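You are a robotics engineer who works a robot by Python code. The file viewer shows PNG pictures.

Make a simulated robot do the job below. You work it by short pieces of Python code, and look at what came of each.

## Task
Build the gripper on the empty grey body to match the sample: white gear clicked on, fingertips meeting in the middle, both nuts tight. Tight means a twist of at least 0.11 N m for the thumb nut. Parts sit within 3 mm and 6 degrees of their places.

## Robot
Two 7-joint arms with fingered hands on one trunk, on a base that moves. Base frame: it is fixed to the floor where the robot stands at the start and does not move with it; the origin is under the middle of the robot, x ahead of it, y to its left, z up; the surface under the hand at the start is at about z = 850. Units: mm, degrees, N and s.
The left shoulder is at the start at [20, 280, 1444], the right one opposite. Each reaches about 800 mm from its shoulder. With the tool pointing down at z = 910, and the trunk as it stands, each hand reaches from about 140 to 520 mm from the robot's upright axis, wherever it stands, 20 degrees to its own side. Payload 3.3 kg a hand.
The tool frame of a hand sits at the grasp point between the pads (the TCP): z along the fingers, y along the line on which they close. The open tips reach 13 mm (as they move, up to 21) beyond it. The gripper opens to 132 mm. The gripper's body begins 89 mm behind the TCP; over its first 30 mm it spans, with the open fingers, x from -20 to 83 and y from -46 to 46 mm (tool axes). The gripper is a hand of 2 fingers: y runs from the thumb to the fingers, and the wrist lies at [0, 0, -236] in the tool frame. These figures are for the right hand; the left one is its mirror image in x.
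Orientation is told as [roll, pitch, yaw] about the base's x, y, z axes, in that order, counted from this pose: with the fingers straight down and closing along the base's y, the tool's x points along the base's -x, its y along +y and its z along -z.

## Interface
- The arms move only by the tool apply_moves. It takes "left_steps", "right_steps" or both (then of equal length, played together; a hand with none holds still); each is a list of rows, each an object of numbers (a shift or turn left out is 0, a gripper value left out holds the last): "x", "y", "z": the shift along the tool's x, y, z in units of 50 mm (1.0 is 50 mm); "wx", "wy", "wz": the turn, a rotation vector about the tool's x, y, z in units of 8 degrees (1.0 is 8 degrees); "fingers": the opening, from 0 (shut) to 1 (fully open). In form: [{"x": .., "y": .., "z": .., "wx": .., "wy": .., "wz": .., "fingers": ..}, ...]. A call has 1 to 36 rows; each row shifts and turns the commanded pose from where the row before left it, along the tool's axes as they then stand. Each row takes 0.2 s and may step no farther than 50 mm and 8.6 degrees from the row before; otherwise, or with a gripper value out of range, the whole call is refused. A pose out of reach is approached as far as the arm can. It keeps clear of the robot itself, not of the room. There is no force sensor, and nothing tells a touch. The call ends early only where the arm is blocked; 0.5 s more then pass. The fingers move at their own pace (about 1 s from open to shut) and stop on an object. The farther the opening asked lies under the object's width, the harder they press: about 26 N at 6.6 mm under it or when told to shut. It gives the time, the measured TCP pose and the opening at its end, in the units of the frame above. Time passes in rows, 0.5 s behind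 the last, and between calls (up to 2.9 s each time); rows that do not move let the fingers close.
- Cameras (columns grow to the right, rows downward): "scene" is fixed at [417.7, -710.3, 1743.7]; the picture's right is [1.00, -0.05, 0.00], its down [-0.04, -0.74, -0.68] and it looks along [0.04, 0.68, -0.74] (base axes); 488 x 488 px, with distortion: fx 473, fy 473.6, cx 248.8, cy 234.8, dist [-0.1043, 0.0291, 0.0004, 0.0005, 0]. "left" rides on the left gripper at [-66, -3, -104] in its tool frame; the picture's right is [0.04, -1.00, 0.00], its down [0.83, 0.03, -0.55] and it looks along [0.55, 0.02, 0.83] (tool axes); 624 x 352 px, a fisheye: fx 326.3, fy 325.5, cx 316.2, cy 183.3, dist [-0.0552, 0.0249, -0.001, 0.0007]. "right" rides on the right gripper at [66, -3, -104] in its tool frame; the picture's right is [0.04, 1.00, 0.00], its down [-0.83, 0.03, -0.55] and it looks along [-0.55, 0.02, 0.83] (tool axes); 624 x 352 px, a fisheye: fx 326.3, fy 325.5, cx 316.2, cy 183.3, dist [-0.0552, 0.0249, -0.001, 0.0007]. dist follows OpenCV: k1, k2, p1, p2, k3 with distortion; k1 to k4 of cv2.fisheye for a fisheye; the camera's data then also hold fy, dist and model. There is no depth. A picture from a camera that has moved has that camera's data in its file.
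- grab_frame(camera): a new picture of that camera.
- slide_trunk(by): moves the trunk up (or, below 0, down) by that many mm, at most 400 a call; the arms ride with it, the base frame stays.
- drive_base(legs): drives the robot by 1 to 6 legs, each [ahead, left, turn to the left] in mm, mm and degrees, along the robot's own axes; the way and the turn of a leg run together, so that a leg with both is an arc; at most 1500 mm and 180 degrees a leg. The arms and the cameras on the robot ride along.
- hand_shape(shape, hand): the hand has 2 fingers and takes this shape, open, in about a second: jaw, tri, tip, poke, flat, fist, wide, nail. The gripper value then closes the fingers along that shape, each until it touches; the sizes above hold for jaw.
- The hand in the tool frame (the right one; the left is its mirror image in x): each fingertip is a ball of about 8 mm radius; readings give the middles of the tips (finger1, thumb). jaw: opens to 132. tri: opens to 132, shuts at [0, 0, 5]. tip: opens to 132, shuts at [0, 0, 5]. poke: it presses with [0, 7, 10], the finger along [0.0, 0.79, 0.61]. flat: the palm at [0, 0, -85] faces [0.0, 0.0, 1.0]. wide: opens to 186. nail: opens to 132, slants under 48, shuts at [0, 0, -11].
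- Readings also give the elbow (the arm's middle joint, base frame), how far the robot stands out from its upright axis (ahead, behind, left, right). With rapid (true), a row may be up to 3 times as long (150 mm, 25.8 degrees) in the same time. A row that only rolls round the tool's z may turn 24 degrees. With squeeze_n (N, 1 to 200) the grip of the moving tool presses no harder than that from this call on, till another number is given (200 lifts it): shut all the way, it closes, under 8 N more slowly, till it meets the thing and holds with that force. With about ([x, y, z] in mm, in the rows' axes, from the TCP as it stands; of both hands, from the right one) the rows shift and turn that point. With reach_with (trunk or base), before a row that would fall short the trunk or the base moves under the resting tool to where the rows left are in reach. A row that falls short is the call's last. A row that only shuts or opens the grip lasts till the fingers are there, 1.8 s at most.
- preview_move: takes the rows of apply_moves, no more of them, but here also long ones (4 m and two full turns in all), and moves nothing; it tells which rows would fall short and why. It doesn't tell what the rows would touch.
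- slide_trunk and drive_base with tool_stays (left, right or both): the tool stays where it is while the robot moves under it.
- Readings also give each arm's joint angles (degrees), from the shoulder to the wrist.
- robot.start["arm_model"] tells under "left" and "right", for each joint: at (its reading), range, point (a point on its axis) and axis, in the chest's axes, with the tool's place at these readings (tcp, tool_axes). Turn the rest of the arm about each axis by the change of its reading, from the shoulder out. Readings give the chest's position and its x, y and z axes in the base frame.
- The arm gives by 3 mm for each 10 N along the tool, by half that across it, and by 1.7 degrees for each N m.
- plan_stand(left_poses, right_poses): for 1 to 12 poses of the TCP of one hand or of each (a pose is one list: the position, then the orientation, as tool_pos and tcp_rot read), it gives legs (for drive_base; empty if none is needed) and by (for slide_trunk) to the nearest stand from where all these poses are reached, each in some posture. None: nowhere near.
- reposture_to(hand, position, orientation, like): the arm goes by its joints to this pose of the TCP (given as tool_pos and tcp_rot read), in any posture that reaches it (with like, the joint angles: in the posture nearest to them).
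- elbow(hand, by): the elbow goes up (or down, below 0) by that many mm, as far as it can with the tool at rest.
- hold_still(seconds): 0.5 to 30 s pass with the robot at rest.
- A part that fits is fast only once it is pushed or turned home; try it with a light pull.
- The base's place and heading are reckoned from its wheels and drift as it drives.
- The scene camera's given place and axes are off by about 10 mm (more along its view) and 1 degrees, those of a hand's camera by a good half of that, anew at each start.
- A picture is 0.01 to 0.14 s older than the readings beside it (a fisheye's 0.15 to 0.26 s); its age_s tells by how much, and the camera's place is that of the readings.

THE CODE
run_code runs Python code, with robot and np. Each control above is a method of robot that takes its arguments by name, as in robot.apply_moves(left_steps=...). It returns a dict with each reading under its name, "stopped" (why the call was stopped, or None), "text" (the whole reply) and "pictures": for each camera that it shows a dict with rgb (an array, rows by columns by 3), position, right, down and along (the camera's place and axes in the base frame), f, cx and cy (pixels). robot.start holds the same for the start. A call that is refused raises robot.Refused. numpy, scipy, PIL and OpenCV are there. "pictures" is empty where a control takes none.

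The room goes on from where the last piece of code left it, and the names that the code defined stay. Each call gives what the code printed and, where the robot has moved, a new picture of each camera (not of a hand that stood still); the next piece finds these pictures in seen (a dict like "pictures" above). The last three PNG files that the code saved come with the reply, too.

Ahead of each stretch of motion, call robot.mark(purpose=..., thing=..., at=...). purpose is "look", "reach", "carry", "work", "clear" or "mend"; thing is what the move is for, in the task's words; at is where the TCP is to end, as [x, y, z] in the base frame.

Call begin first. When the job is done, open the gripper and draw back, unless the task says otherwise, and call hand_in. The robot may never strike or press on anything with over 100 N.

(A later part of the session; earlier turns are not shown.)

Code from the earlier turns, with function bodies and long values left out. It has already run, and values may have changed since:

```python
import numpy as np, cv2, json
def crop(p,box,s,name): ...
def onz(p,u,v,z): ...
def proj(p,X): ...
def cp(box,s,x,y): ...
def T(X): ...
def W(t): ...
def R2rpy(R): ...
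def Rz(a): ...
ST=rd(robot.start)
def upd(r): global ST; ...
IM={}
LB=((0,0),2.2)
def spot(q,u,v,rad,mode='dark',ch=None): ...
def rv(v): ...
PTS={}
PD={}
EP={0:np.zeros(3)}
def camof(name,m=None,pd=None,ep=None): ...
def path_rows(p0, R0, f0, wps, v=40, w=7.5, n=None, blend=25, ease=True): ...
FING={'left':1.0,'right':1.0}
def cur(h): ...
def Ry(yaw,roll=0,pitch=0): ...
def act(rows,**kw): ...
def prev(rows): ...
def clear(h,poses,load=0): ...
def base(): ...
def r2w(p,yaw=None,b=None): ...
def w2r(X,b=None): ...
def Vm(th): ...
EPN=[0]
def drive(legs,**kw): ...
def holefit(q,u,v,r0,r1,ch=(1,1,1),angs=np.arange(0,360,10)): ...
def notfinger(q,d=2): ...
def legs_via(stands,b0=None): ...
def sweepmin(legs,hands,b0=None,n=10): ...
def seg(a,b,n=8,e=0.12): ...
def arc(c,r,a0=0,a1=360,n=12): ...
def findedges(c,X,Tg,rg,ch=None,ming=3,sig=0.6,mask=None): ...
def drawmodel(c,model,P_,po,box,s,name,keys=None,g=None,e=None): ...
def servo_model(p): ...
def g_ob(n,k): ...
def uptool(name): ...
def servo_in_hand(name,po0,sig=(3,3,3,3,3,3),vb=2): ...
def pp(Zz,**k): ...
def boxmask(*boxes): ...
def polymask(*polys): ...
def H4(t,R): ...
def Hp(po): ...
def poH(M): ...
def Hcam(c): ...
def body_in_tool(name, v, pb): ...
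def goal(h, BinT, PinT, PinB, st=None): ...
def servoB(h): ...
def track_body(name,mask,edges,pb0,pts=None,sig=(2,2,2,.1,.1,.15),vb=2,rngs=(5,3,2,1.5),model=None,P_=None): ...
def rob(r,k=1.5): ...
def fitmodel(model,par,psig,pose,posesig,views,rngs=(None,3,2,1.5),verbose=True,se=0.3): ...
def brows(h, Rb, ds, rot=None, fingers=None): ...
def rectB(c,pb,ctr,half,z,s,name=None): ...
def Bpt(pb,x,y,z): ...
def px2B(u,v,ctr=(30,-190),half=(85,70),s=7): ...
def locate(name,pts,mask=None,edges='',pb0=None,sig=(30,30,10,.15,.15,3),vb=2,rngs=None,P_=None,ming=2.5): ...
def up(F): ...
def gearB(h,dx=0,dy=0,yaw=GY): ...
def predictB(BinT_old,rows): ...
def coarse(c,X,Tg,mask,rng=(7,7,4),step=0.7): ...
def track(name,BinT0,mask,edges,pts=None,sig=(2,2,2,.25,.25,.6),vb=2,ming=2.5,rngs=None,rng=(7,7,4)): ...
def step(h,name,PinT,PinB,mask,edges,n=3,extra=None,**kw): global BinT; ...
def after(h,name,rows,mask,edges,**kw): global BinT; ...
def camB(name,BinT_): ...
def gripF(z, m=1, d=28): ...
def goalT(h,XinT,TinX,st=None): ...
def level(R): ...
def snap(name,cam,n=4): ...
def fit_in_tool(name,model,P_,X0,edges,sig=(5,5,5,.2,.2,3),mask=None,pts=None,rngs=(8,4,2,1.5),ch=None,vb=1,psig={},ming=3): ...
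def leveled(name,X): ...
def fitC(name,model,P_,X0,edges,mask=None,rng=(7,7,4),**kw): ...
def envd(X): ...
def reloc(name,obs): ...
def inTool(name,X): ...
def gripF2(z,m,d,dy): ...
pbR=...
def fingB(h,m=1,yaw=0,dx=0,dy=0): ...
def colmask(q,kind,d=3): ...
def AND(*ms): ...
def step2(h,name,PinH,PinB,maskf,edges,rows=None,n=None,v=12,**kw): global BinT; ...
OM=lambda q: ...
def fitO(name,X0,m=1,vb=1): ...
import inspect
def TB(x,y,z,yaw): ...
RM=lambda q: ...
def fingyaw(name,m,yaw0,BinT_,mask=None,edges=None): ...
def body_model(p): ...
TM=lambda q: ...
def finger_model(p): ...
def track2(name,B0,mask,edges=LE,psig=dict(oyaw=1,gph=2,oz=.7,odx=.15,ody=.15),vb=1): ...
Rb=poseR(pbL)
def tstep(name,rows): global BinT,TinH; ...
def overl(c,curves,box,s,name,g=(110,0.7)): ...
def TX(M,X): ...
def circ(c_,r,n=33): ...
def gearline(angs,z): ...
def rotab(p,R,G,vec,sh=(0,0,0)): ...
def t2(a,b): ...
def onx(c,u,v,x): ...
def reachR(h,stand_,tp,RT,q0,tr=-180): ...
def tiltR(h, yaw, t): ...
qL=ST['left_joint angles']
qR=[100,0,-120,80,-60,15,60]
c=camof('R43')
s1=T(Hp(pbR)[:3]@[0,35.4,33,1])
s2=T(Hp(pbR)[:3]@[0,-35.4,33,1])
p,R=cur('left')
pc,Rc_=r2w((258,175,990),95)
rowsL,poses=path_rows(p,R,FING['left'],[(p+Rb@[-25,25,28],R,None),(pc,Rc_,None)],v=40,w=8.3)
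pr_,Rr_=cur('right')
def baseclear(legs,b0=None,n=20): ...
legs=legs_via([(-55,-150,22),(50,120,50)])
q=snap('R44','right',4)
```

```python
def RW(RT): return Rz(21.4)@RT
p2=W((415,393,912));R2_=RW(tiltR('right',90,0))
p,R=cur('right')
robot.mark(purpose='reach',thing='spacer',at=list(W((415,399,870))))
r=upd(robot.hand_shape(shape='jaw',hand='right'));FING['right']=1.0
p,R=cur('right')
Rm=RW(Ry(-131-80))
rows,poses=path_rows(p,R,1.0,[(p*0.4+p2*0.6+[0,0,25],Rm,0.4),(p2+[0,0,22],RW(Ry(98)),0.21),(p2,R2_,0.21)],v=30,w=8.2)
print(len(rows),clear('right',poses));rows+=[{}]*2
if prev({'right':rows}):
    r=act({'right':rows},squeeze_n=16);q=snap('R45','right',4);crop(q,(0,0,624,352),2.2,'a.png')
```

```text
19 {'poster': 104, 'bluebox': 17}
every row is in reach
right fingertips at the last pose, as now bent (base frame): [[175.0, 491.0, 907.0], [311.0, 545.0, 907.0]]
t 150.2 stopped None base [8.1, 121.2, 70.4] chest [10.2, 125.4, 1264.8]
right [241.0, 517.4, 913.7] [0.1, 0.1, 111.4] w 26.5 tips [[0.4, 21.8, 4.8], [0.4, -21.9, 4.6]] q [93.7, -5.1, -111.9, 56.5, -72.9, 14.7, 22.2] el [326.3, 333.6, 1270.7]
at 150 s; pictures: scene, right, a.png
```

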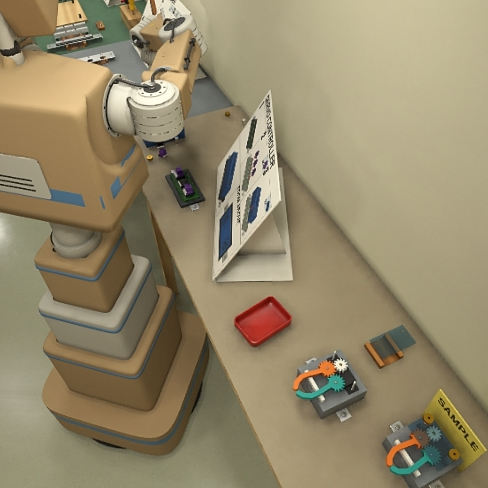

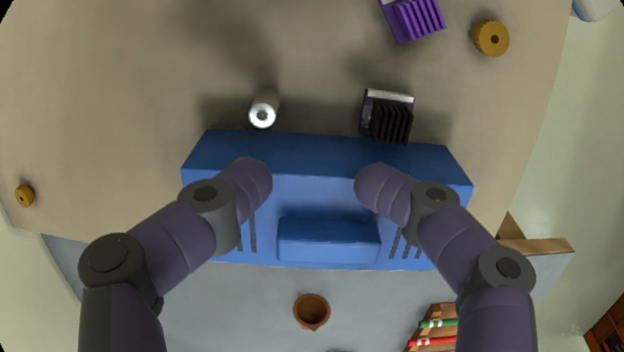

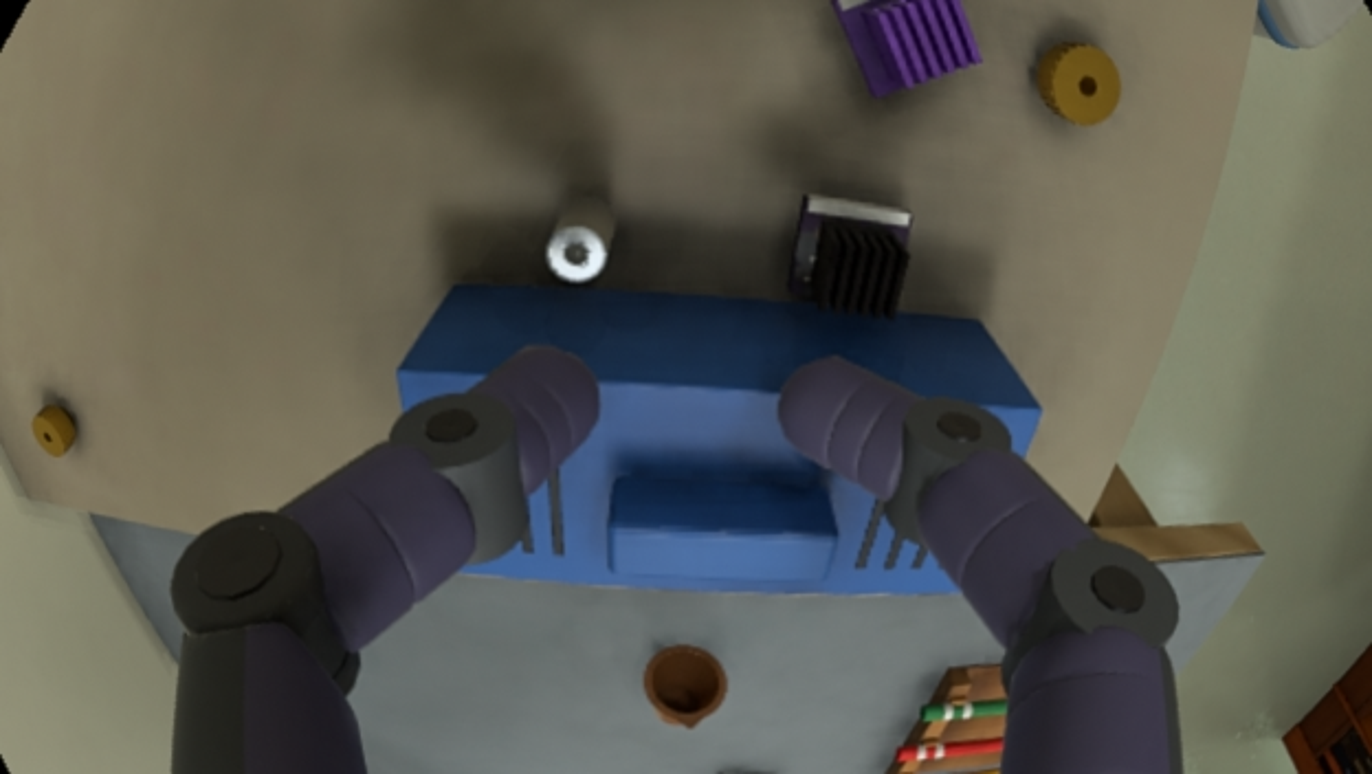

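```python
PTS['boxc0']=W((319.5,415.7,851.5));PTS['boxc1']=W((448.4,416.6,851.5));PTS['sp1']=W((415.2,399.2,871))
obs={'sp1':cp(*LB,576,254),'nut1':cp(*LB,1087,86),'nut2':cp(*LB,47,437),'boxc0':cp(*LB,979,320),'boxc1':cp(*LB,455,285)}
reloc('R45',obs)
c=camof('R45');print('tool true',np.round(T(c['tool'][0]),1),R2rpy(c['tool'][1])[2]-21.4)
print('sp1 in tool',inTool('R45',onz(c,*obs['sp1'],871)))
print('box top corners',[np.round(T(onz(c,*cp(*LB,*uv),890)),1) for uv in [(398,371),(1040,408)]])
print([np.round(T(onz(c,*cp(*LB,*uv),871)),1) for uv in [(546,254),(606,254),(565,254),(588,254)]])
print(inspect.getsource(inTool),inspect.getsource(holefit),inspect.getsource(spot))
crop(IM['R45'],(235,80,295,140),14,'a.png');
```

```text
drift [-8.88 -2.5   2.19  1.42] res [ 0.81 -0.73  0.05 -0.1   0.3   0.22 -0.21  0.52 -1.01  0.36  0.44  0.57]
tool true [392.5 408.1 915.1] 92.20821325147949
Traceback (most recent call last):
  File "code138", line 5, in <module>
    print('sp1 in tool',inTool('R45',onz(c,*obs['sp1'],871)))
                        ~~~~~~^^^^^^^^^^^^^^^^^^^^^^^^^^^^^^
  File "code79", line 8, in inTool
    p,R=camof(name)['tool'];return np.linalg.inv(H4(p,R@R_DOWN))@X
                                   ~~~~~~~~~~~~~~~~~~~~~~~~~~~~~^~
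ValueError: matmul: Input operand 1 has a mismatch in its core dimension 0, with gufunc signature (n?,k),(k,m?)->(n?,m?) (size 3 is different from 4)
at 150 s; pictures: none, as the robot has not moved
```

```python
def ptT(name,X): return (inTool(name,np.r_[X,1]))[:3]
print('sp1 in tool',ptT('R45',onz(c,*obs['sp1'],871)))
print('box top corners',[np.round(T(onz(c,*cp(*LB,*uv),890)),1) for uv in [(398,371),(1040,408)]])
print([np.round(T(onz(c,*cp(*LB,*uv),871)),1) for uv in [(546,254),(606,254),(565,254),(588,254)]])
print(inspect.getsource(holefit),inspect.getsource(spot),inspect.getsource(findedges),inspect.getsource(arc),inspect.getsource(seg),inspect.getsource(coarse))
crop(IM['R45'],(235,80,295,140),14,'a.png');
```

```text
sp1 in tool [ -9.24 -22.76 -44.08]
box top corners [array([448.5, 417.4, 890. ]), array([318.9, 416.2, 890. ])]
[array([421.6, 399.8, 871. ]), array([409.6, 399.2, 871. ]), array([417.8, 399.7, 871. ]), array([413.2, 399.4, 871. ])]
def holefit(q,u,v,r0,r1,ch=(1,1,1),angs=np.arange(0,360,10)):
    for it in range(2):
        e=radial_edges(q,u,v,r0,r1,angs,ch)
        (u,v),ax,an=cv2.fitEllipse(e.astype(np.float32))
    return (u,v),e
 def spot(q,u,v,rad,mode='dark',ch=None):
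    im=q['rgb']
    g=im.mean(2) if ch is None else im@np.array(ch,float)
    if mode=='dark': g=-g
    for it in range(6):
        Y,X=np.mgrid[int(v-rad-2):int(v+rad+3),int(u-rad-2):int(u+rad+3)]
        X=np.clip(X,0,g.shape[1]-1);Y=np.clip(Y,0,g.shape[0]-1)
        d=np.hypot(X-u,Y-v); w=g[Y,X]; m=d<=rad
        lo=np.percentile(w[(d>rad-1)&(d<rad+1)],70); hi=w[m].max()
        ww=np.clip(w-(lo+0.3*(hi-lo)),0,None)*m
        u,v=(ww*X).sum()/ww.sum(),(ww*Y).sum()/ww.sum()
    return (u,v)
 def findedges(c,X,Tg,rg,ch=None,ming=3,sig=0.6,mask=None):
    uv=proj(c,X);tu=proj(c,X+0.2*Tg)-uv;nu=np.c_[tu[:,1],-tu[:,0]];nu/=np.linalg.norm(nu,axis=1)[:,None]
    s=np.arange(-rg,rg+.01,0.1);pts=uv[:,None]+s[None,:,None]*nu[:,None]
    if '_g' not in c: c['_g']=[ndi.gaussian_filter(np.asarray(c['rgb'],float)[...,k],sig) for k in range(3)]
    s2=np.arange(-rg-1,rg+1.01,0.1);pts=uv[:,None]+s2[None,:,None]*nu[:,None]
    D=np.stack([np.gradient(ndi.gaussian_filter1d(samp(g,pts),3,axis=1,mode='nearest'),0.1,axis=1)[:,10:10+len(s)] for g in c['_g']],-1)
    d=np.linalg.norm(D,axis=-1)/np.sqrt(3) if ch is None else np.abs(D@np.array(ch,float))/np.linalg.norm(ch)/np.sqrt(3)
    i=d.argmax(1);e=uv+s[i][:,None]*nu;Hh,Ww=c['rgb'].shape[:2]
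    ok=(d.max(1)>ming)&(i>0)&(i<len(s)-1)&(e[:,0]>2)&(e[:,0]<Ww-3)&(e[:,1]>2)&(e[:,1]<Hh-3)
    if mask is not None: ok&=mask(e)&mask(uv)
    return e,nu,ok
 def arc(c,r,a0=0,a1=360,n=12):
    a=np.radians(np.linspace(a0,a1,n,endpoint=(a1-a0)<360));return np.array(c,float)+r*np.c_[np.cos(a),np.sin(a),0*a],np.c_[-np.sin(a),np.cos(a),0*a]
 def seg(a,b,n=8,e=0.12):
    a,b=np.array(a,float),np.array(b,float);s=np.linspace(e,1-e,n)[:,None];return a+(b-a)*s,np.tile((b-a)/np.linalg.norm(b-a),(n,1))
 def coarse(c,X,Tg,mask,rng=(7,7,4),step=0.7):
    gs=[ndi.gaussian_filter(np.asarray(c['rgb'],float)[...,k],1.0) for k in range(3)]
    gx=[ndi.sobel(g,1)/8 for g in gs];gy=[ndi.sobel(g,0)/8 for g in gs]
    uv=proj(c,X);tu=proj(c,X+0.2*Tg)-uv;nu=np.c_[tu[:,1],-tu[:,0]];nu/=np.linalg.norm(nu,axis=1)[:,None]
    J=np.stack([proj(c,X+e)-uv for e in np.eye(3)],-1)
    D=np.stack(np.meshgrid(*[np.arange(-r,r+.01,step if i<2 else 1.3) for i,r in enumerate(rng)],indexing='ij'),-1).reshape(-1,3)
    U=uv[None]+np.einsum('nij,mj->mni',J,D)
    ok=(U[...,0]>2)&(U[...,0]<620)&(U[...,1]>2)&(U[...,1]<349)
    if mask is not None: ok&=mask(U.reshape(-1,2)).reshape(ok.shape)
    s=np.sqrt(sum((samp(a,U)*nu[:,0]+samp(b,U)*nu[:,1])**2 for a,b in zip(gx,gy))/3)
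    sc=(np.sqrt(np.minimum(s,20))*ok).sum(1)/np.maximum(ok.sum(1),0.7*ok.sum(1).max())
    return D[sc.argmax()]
at 150 s; pictures: a.png
```

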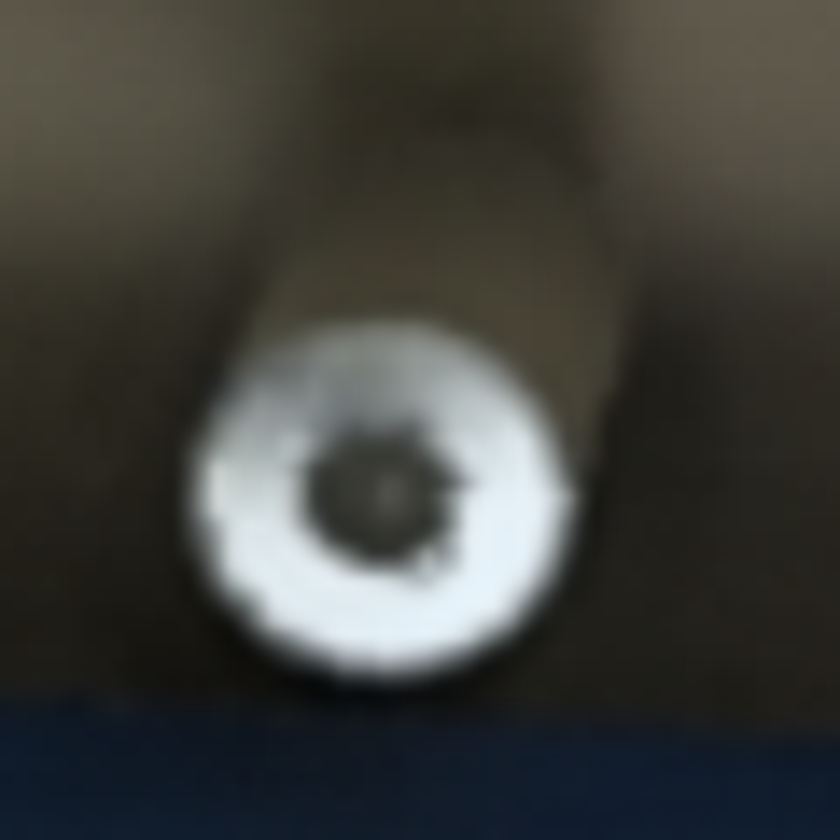

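```python
SinT=H4(ptT('R45',onz(c,*obs['sp1'],871)),Rz(-2.0))
SinT=leveled('R45',SinT)
p,R=cur('right')
pa,Ra=goalT('right',SinT,H4([0,0,32],np.eye(3)));p2,R2_=goalT('right',SinT,H4([-0.5,0,13],np.eye(3)))
rows=path_rows(p,R,FING['right'],[(pa,Ra,0.2),(p2,R2_,0.2)],v=13,blend=8)[0]+[{}]*3
S0=predictB(SinT,rows)
r=act({'right':rows});q=snap('R46','right',4)
def spacer_model(p):
    r=p['r'];cu={'top':arc((0,0,0),r,n=24),'hole':arc((0,0,0),p['rh'],n=14)}
    a=p['a'] # azimuth of the camera in the part's frame
    cu['bot']=arc((0,0,-p['h']),r,a-75,a+75,12)
    for s,k in((1,'sa'),(-1,'sb')):
        o=r*np.array([np.cos(np.radians(a+s*p['da'])),np.sin(np.radians(a+s*p['da'])),0]);cu[k]=seg(o,o-[0,0,p['h']],8)
    return dict(c=np.zeros(3)),cu
SP=dict(r=5.75,rh=2.5,h=20,a=180,da=85)
X,v=fitC('R46',spacer_model,SP,S0,['top','hole'],sig=(5,5,1.2,.1,.1,.01),rng=(5,5,0.1),vb=2)
print(poH(S0),poH(X));drawmodel(v['cf'],spacer_model,SP,v['po'],(220,80,420,260),5,'a.png',keys=['top','hole','bot','sa','sb']);
```

```text
t 152.1 stopped None base [8.1, 121.2, 70.4] chest [10.3, 125.4, 1264.8]
right [267.6, 516.0, 880.0] [-0.2, 0.1, 109.6] w 26.5 tips [[0.4, 21.8, 4.8], [0.4, -21.9, 4.6]] q [89.8, -2.8, -114.1, 54.0, -69.6, 12.9, 20.2] el [338.8, 335.6, 1247.9]
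R46 [-0.  0. -0.  0.  0.  0.] {'top': (24, 0.01), 'hole': (14, -0.23)}
pose [  1.62   1.88 -12.88  -0.    -0.01   0.  ] sd [0.38 0.05 0.59 0.1  0.1  0.01] cost 11.1
[  0.5   0.  -13.   -0.    0.   -0. ] [  1.62   1.88 -12.88  -0.    -0.01   0.  ]
at 152 s; pictures: scene, right, a.png
```

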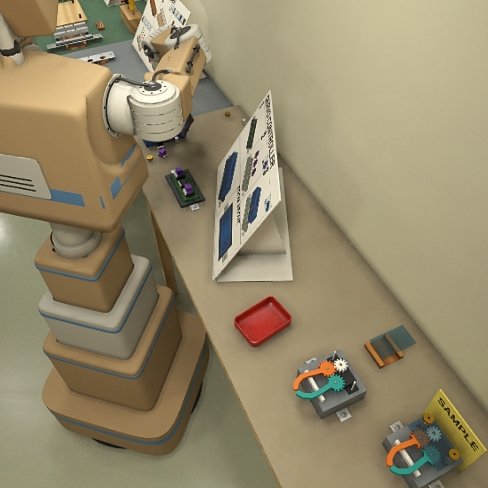

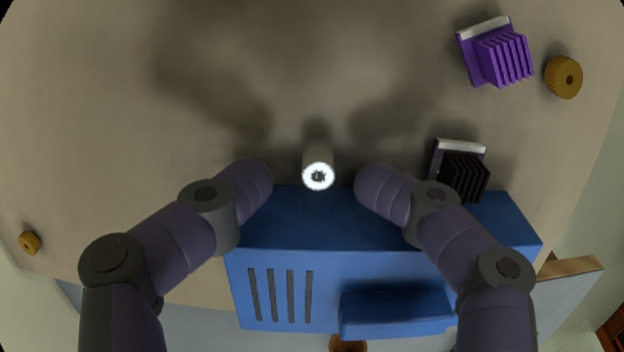

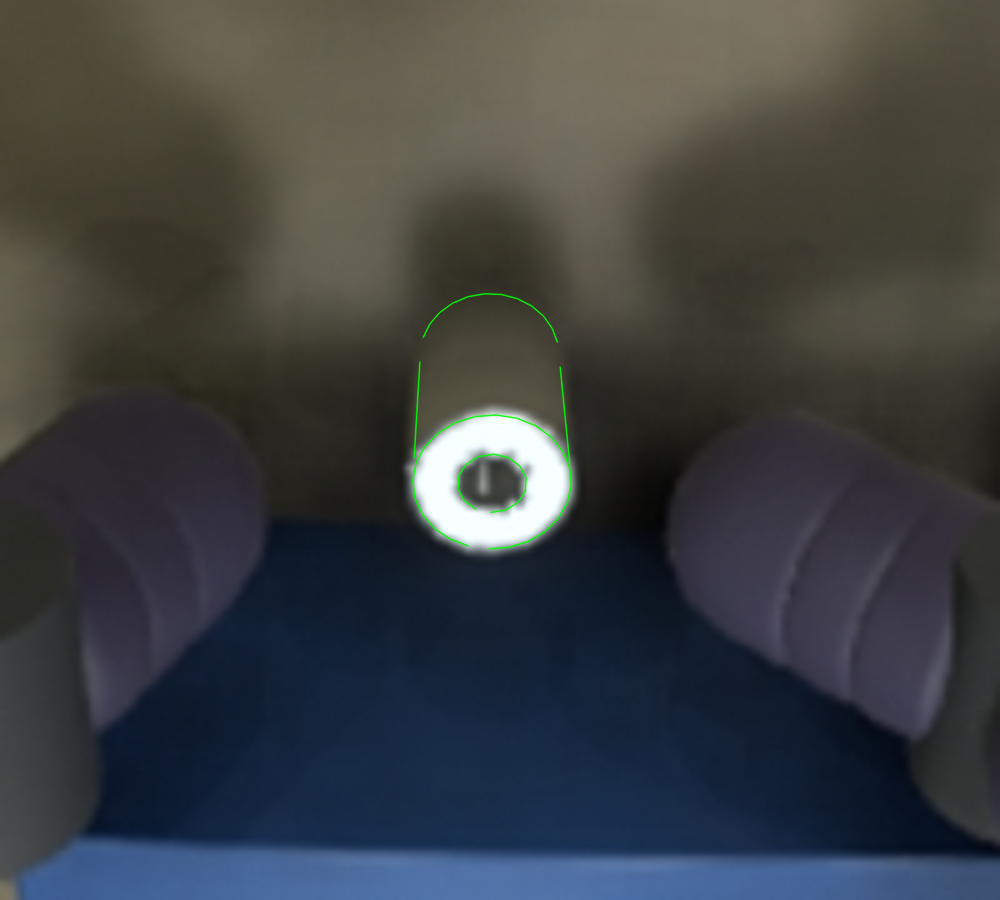

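```python
SinT=H4([0.9,1.88,-11.7],X[:3,:3])
p2,R2_=goalT('right',SinT,H4([0,0,-1.0],np.eye(3)));p,R=cur('right')
rows=path_rows(p,R,FING['right'],[(p2,R,0.14)],n=3)[0]+[{}]
r=act({'right':rows})
r=act({'right':[{'fingers':0.0},{},{},{}]},squeeze_n=6)
q=snap('R47','right',4);crop(q,(220,80,420,260),5,'a.png')
```

```text
t 153.2 stopped None base [8.1, 121.2, 70.4] chest [10.2, 125.4, 1264.8]
right [265.8, 517.0, 869.7] [-0.2, 0.2, 109.6] w 17.6 tips [[0.1, 16.9, 5.5], [0.0, -18.2, 5.4]] q [88.1, -4.0, -115.1, 51.6, -68.5, 13.0, 19.5] el [332.4, 336.1, 1240.6]
t 154.8 stopped None base [8.1, 121.2, 70.4] chest [10.2, 125.4, 1264.8]
right [265.9, 517.1, 869.6] [-0.2, 0.1, 109.6] w 7.7 tips [[-0.2, 12.3, 4.3], [0.0, -11.2, 4.3]] q [88.1, -4.0, -115.1, 51.5, -68.5, 13.0, 19.4] el [332.4, 336.1, 1240.6]
at 155 s; pictures: scene, right, a.png
```

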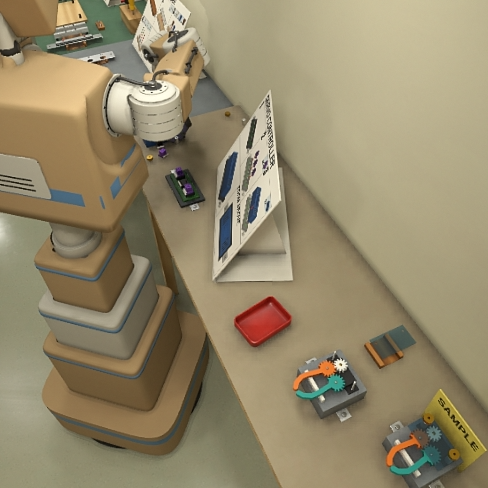

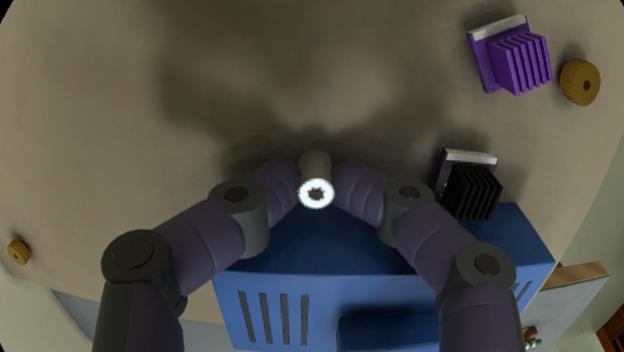

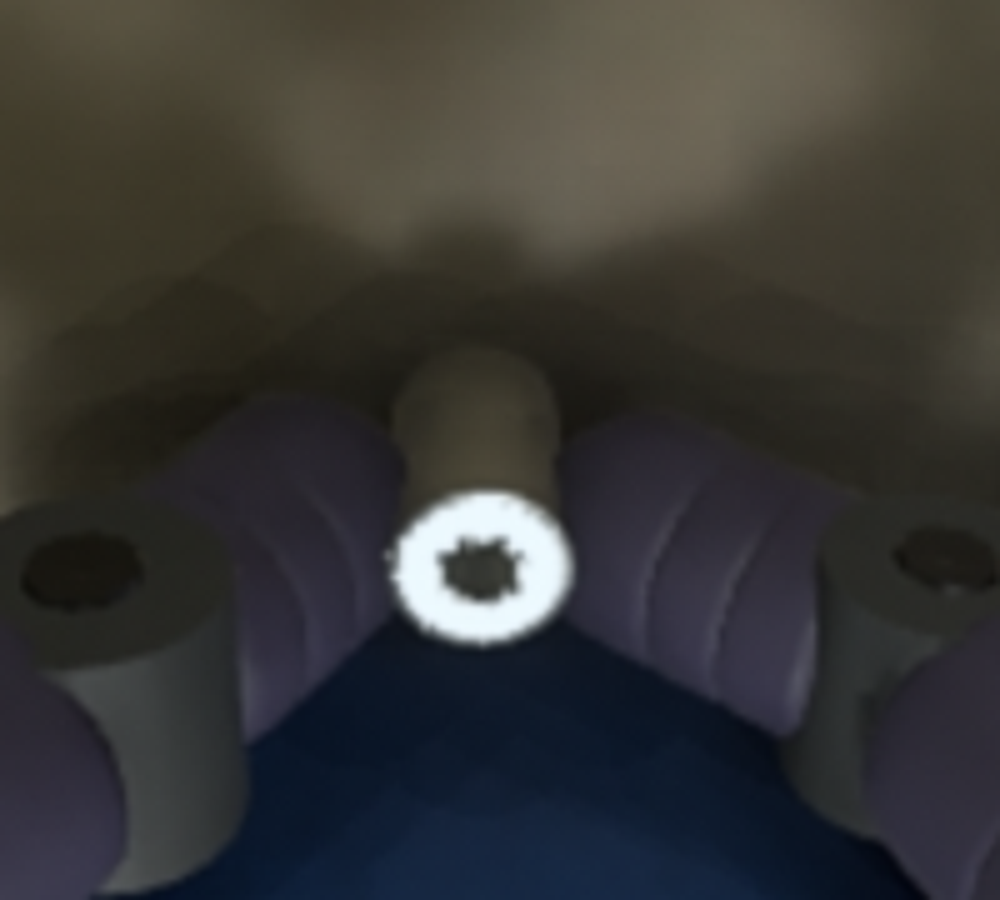

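```python
p,R=cur('right');pc,Rc_=r2w((262,-185,985),90)
robot.mark(purpose='carry',thing='spacer',at=list(pc))
r1,_=path_rows(p,R,0,[(p+W((0,-2,14)),R,None)],n=2,ease=False)
p1=p+W((0,-2,14))
r2,poses=path_rows(p1,R,0,[(p+W((-4,-14,60)),R,None),(pc,Rc_,None)],v=38);rows=r1+r2+[{}]
print(len(rows),clear('right',poses))
if prev({'right':rows}):
    r=act({'right':rows},squeeze_n=10);q=snap('R48','right',4);crop(q,(220,80,420,260),5,'a.png')
e=EP[EPN[0]];print(e)
def tbase(): # true base pose
    e=EP[EPN[0]];return base()+e
print(tbase(),T(np.r_[tbase()[:2],0]),tbase()[2]-21.4)
```

```text
13 {'poster': 105, 'bluebox': 23}
every row is in reach
right fingertips at the last pose, as now bent (base frame): [[265.0, 295.0, 978.0], [273.0, 316.0, 979.0]]
t 158.7 stopped None base [8.1, 121.2, 70.4] chest [10.1, 125.0, 1265.5]
right [270.5, 306.5, 983.8] [0.0, -0.1, 160.2] w 7.2 tips [[-0.2, 12.3, 4.3], [0.0, -11.2, 4.3]] q [112.9, 23.5, -109.5, 136.5, -68.3, 6.5, 21.2] el [456.0, 259.4, 1361.8]
[-8.88 -2.5   2.19]
[ -0.78 118.7   72.59] [ 42.59 110.8    0.  ] 51.19121183974995
at 159 s; pictures: scene, right, a.png
```

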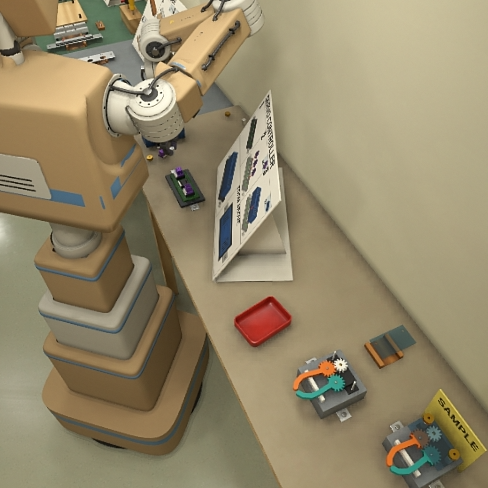

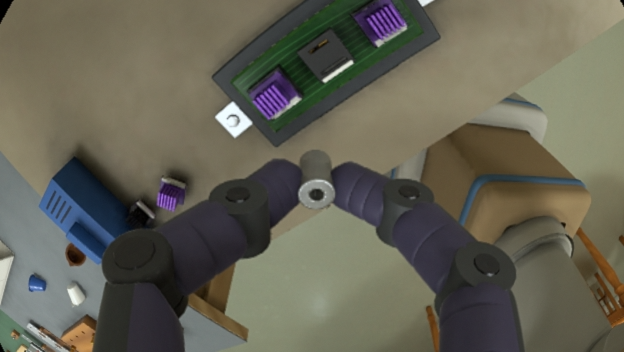

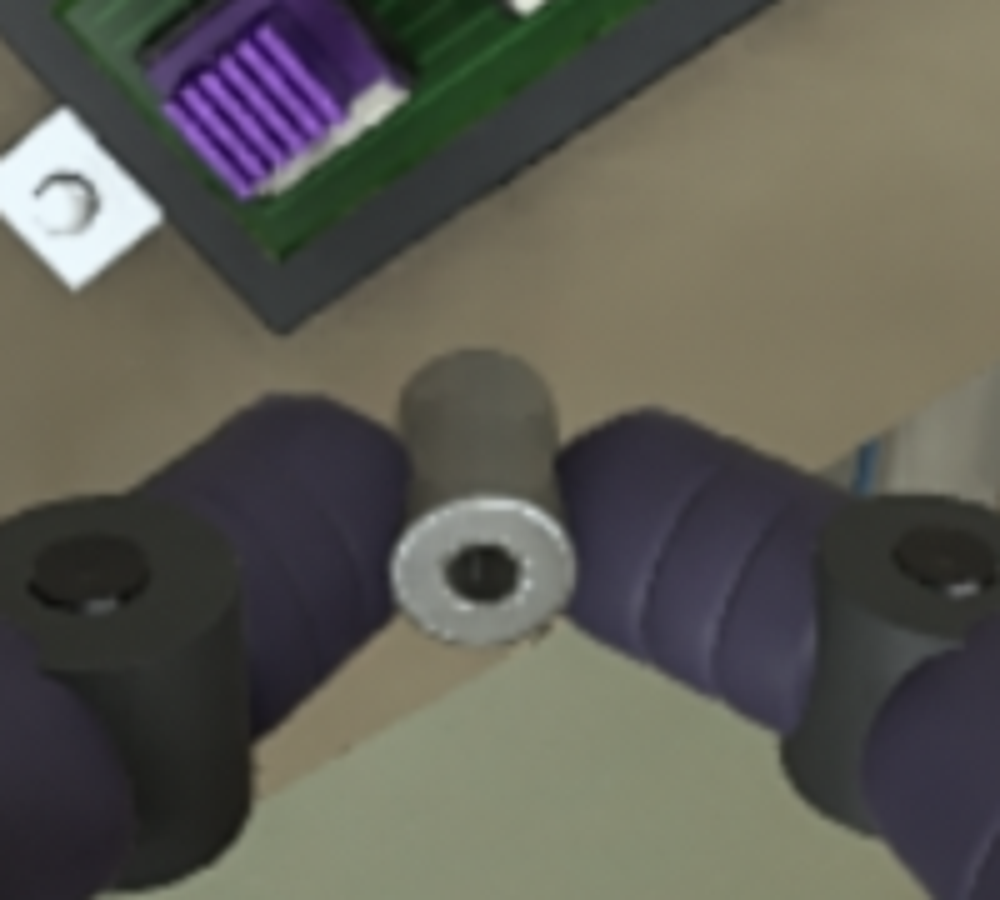

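```python
def r2t(p,R):
    e=EP[EPN[0]];b=np.r_[base()[:2],0];return b+Rz(e[2])@(p-b)+np.r_[e[:2],0],Rz(e[2])@R
def t2r(p,R):
    e=EP[EPN[0]];b=np.r_[base()[:2],0];return b+Rz(-e[2])@(p-np.r_[e[:2],0]-b),Rz(-e[2])@R
def tlegs(via,vb=True):
    b0=tbase();legs=legs_via(via,b0)
    if vb: print(np.round(legs).tolist(),sweepmin(legs,{h:(*r2t(*cur(h)),0) for h in('left','right')},b0=b0,n=20),baseclear(legs,b0))
    return legs
def tdrive(legs):
    b0=base();t0=tbase();r=drive(legs);b1=base()
    d=Rz(t0[2]-b0[2])[:2,:2]@(b1[:2]-b0[:2]);EP[EPN[0]]=np.r_[t0[:2]+d-b1[:2],t0[2]-b0[2]];return r
def tclear(h,poses,load=0): return clear(h,[r2t(p,R) for p,R in poses],load)
legs=tlegs([(45,120,-14)])
qL=ST['left_joint angles']
for t in (16,20):
    print(reachR('left',(45,120,-14),(649,400,858),tiltR('left',180,t),[96,28,-140,64,-38,11,56]),clear('left',[(W((649,400,858)),RW(tiltR('left',180,t)))]))
c=camof('R45')
print('table/wall corner',[np.round(T(onz(c,*cp(*LB,*uv),851.5))) for uv in [(22,495),(0,440)]])
c=camof('L1');print([np.round(T(onz(c,*uv,851))) for uv in [(478,104),(400,122),(300,150),(200,185)]])
c=camof('L2');crop(IM['L2'],(0,0,624,352),2.2,'a.png');
```

```text
[[6.0, 8.0, -65.0]] {'left': 109, 'right': 65} {'l1': 68, 'l2': 568, 'l3': 112}
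(array([  96.,   34., -141.,   68.,  -36.,    8.,   57.]), 0.0, array([ 413.,  466., 1269.])) {'wall': 15, 'bluebox': 84}
(array([  96.,   37., -141.,   74.,  -34.,    0.,   58.]), 0.0, array([ 409.,  478., 1272.])) {'wall': 22, 'bluebox': 75}
table/wall corner [array([683., 517., 852.]), array([679., 486., 852.])]
[array([666., 523., 851.]), array([667., 401., 851.]), array([672., 257., 851.]), array([685.,  88., 851.])]
at 159 s; pictures: a.png
```

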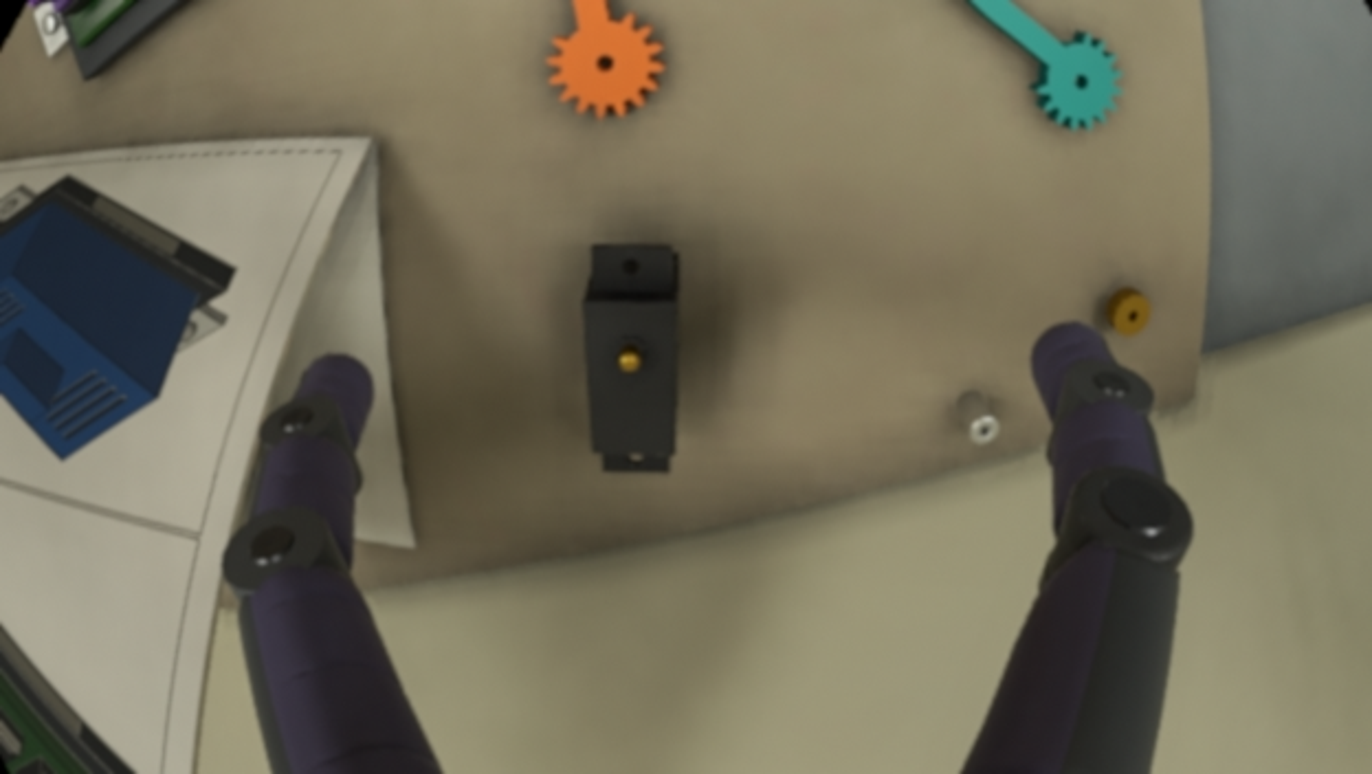

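```python
robot.mark(purpose='reach',thing='spacer',at=list(W((652,400,855))))
r=tdrive(legs)
p,R=cur('left');print(T(r2t(p,R)[0]),R2rpy(r2t(p,R)[1])[2]-21.4)
p2,R2_=t2r(W((612,400,905)),RW(tiltR('left',180,20)))
pm,Rm=t2r(W((470,345,985)),RW(tiltR('left',140,9)))
rows,poses=path_rows(p,R,FING['left'],[(pm,Rm,0.2),(p2,R2_,0.21)],v=36,w=8.2);rows+=[{}]*2
print(len(rows),tclear('left',poses))
if prev({'left':rows}):
    r=act({'left':rows},squeeze_n=16);q=snap('L32','left',4);crop(q,(0,0,624,352),2.2,'a.png')
```

```text
t 162.0 stopped None base [7.2, 131.3, 5.9] chest [13.2, 129.0, 1266.1]
left [244.1, 331.6, 987.0] [-0.1, 0.2, 100.7] w 14.1 tips [[-0.8, 15.5, -11.6], [0.3, -16.0, -11.2]] q [111.1, 22.6, -105.8, 137.9, -70.9, 6.7, 28.6] el [253.6, 522.2, 1356.3]
right [288.8, -25.9, 984.2] [0.1, 0.0, 95.7] w 7.2 tips [[-0.2, 12.3, 4.3], [-0.2, -9.9, 3.9]] q [112.8, 23.5, -109.5, 136.6, -68.3, 6.4, 21.2] el [329.3, -210.0, 1363.1]
[334.67 231.84 987.  ] 81.49121183974995
16 {'poster': 106, 'wall': 59, 'bluebox': 84}
every row is in reach
left fingertips at the last pose, as now bent (base frame): [[452.0, 567.0, 916.0], [441.0, 596.0, 916.0]]
t 166.0 stopped None base [7.2, 131.3, 6.0] chest [14.0, 130.7, 1265.5]
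left [450.9, 584.2, 907.2] [0.1, 20.1, -160.7] w 27.3 tips [[0.5, 21.9, -10.5], [-0.3, -21.5, -11.9]] q [96.8, 49.3, -118.0, 90.0, -54.5, -12.2, 52.9] el [183.4, 635.5, 1277.4]
at 166 s; pictures: scene, right, left, a.png
```

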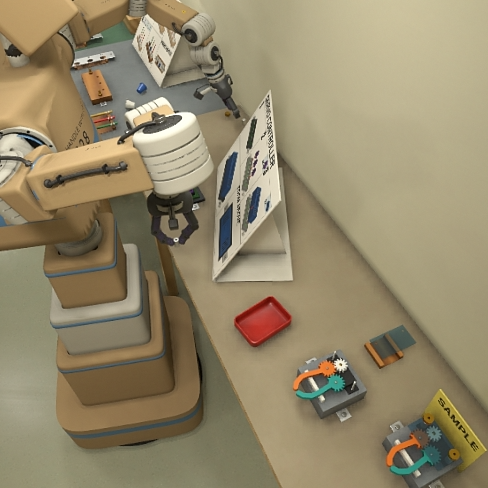

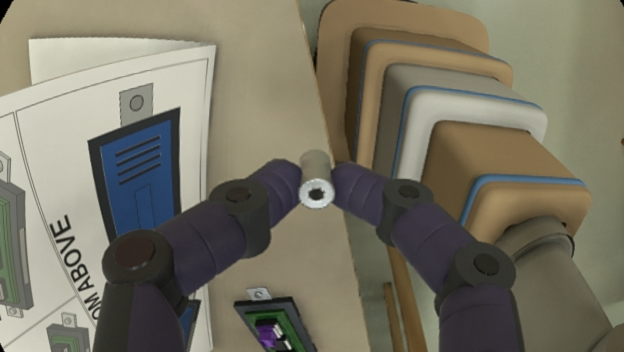

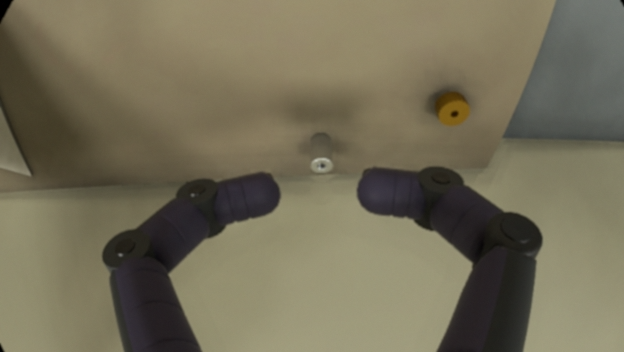

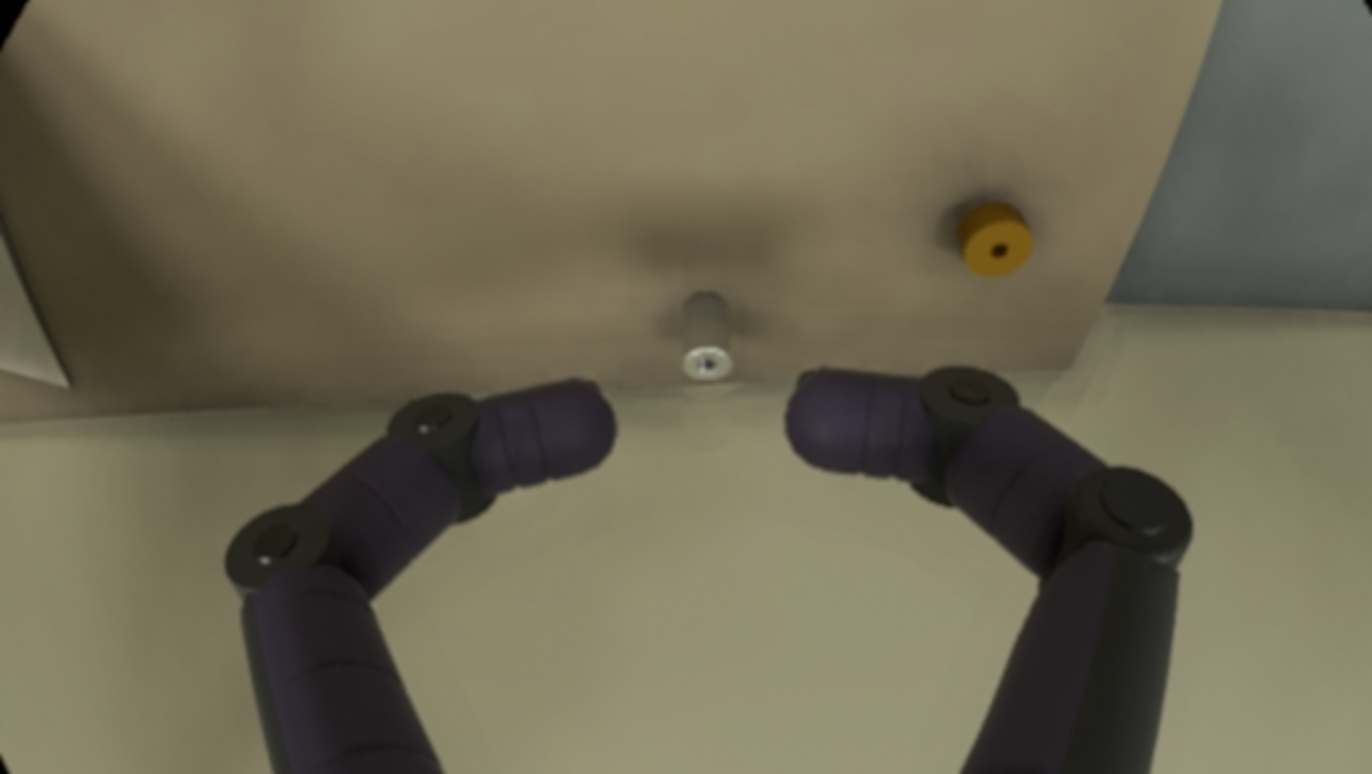

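```python
obs={'sp2':cp(*LB,707,363),'nut2':cp(*LB,999,250)}
reloc('L32',obs);c=camof('L32')
print('edge',[np.round(T(onz(c,*cp(*LB,*uv),851.5))) for uv in [(0,425),(600,390),(1070,368)]],'foot',np.round(T(onz(c,*cp(*LB,706,292),851.5)),1))
S2=inTool('L32',H4(onz(c,*obs['sp2'],871),Rz(R2rpy(c['tool'][1])[2])));print(poH(S2))
def gripS(dz,tilt,back=0): # flipped tool frame in the spacer's frame (x toward the left camera); ball centres dz over the top
    Rq=rv([0,tilt,0]);return H4(np.array([back,0,dz])-Rq@[0,0,11.2],Rq)
p,R=cur('left');p2,R2_=goalT('left',S2,gripS(7,20,9));print(p,p2,R2rpy(R2_))
rows,poses=path_rows(p,R,FING['left'],[(p2,R2_,0.2)],v=16);rows+=[{}]*3;print(tclear('left',poses))
S0=predictB(S2,rows)
r=act({'left':rows});q=snap('L33','left',6)
SPL=dict(SP,a=0)
X,v=fitC('L33',spacer_model,SPL,S0,['top','bot','sa','sb'],sig=(5,5,1.5,.1,.1,.01),rng=(5,5,0.1),vb=2,ming=1.5)
print(poH(S0),poH(X));drawmodel(v['cf'],spacer_model,SPL,v['po'],(220,80,420,260),5,'a.png',keys=['top','hole','bot','sa','sb']);
```

```text
drift [-10.78  -3.73   1.85  -0.77] res [ 0.11 -0.02 -0.12 -0.02  0.37 -0.31]
edge [array([684.,  46., 852.]), array([682., 367., 852.]), array([680., 519., 852.])] foot [642.9 400.4 851.5]
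[-21.09  -1.46 -45.05  -0.08 -20.02   0.03]
[450.9 584.2 907.2] [478.88 595.46 868.61] [   0.03   20.08 -160.7 ]
{'wall': 28, 'bluebox': 76}
t 167.7 stopped None base [7.2, 131.3, 6.0] chest [14.2, 130.7, 1265.4]
left [479.1, 593.4, 867.5] [0.1, 19.9, -160.7] w 27.0 tips [[0.4, 20.9, -11.1], [-0.3, -21.5, -11.9]] q [90.1, 43.5, -118.4, 75.9, -48.1, -8.4, 47.0] el [208.8, 612.5, 1250.1]
L33 [ 0.  0.  0. -0. -0. -0.] {'top': (22, 0.3), 'bot': (9, -0.39), 'sa': (6, -0.5), 'sb': (6, 0.4)}
pose [ -5.25  -1.63   1.03   0.01 -19.93   0.  ] sd [0.29 0.05 0.46 0.1  0.1  0.01] cost 17.7
[ -6.06  -0.     1.54  -0.   -20.     0.  ] [ -5.25  -1.63   1.03   0.01 -19.93   0.  ]
at 168 s; pictures: scene, left, a.png
```

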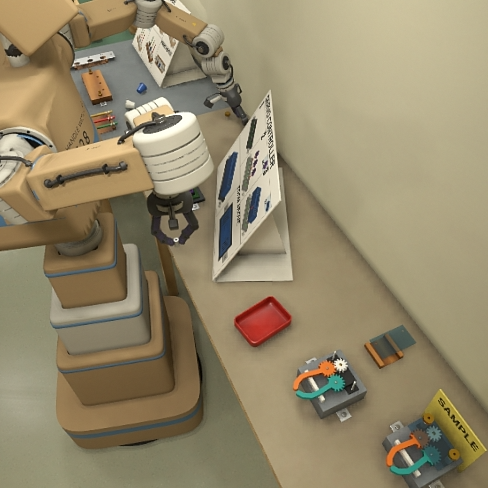

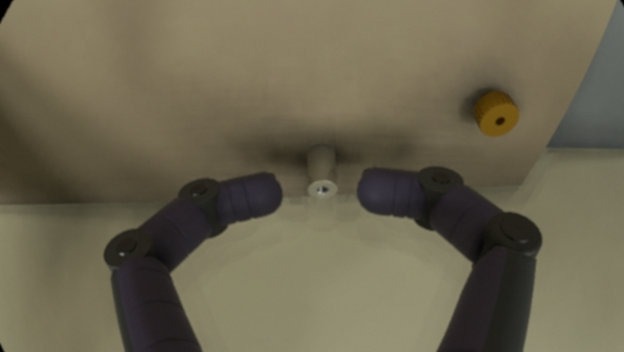

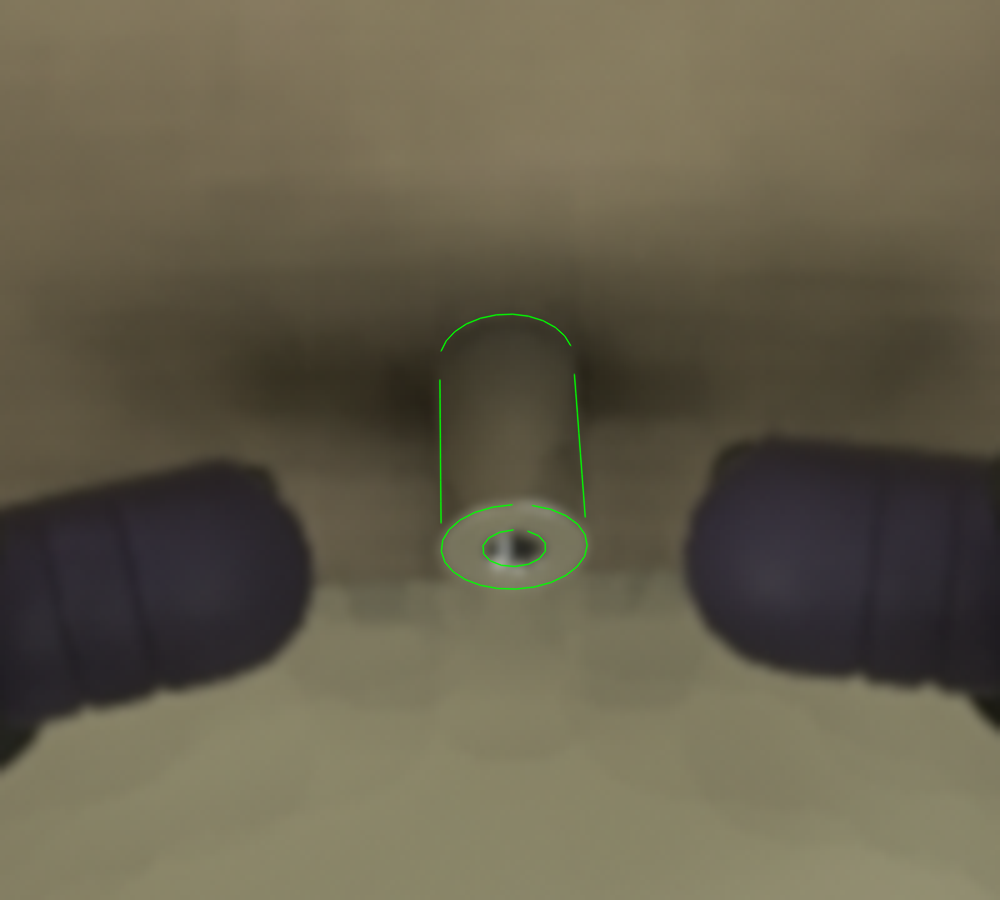

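```python
uv=proj(v['cf'],X[:3,3])[0]
PD['L33']=PD['L32'].copy();c=camof('L33');Xa=ptT('L33',onz(c,*uv,871));print(Xa,X[:3,3],S0[:3,3])
Xn=onz(c,500.5,120.8,862);print('nut',T(Xn))
S2=H4((Xa+X[:3,3]+np.r_[S0[0,3],X[1,3],S0[2,3]])/3,X[:3,:3]);print(poH(S2))
p,R=cur('left');p2,R2_=goalT('left',S2,gripS(-6,20,0))
rows,poses=path_rows(p,R,FING['left'],[(p2,R,0.15)],n=3);rows+=[{}]*2;print(tclear('left',poses))
S0=predictB(S2,rows)
r=act({'left':rows});q=snap('L34','left',6)
X,v=fitC('L34',spacer_model,SPL,S0,['top','bot','sa','sb'],sig=(5,5,1.5,.1,.1,.01),rng=(4,4,0.1),vb=2,ming=1.5,mask=notfinger(q))
print(poH(S0),poH(X),'ball centre in spacer',(np.linalg.inv(X)@[0,0,11.2,1])[:3]);drawmodel(v['cf'],spacer_model,SPL,v['po'],(220,80,420,260),5,'a.png',keys=['top','hole','bot','sa','sb']);
```

```text
[-3.82 -1.63  3.09] [-5.25 -1.63  1.03] [-6.06 -0.    1.54]
nut [618.13 469.58 862.  ]
[ -5.04  -1.63   1.89   0.01 -19.93   0.  ]
{'wall': 20, 'bluebox': 75}
t 168.9 stopped None base [7.2, 131.3, 6.0] chest [14.1, 130.7, 1265.4]
left [484.2, 598.2, 854.3] [0.1, 19.9, -160.7] w 19.4 tips [[0.3, 17.0, -11.1], [-0.2, -18.9, -10.7]] q [87.8, 41.9, -118.6, 71.5, -46.1, -7.1, 45.4] el [214.3, 608.7, 1243.5]
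L34 [ 0.  0.  0. -0. -0. -0.] {'top': (18, 0.19), 'bot': (10, -0.54), 'sa': (7, -0.55), 'sb': (6, 0.6)}
pose [ -3.27   0.05  15.25   0.02 -19.89   0.  ] sd [0.3  0.05 0.44 0.1  0.1  0.01] cost 23.1
[ -2.03  -0.    16.84   0.01 -19.93   0.  ] [ -3.27   0.05  15.25   0.02 -19.89   0.  ] ball centre in spacer [ 1.7  -0.05 -4.92]
at 169 s; pictures: scene, left, a.png
```

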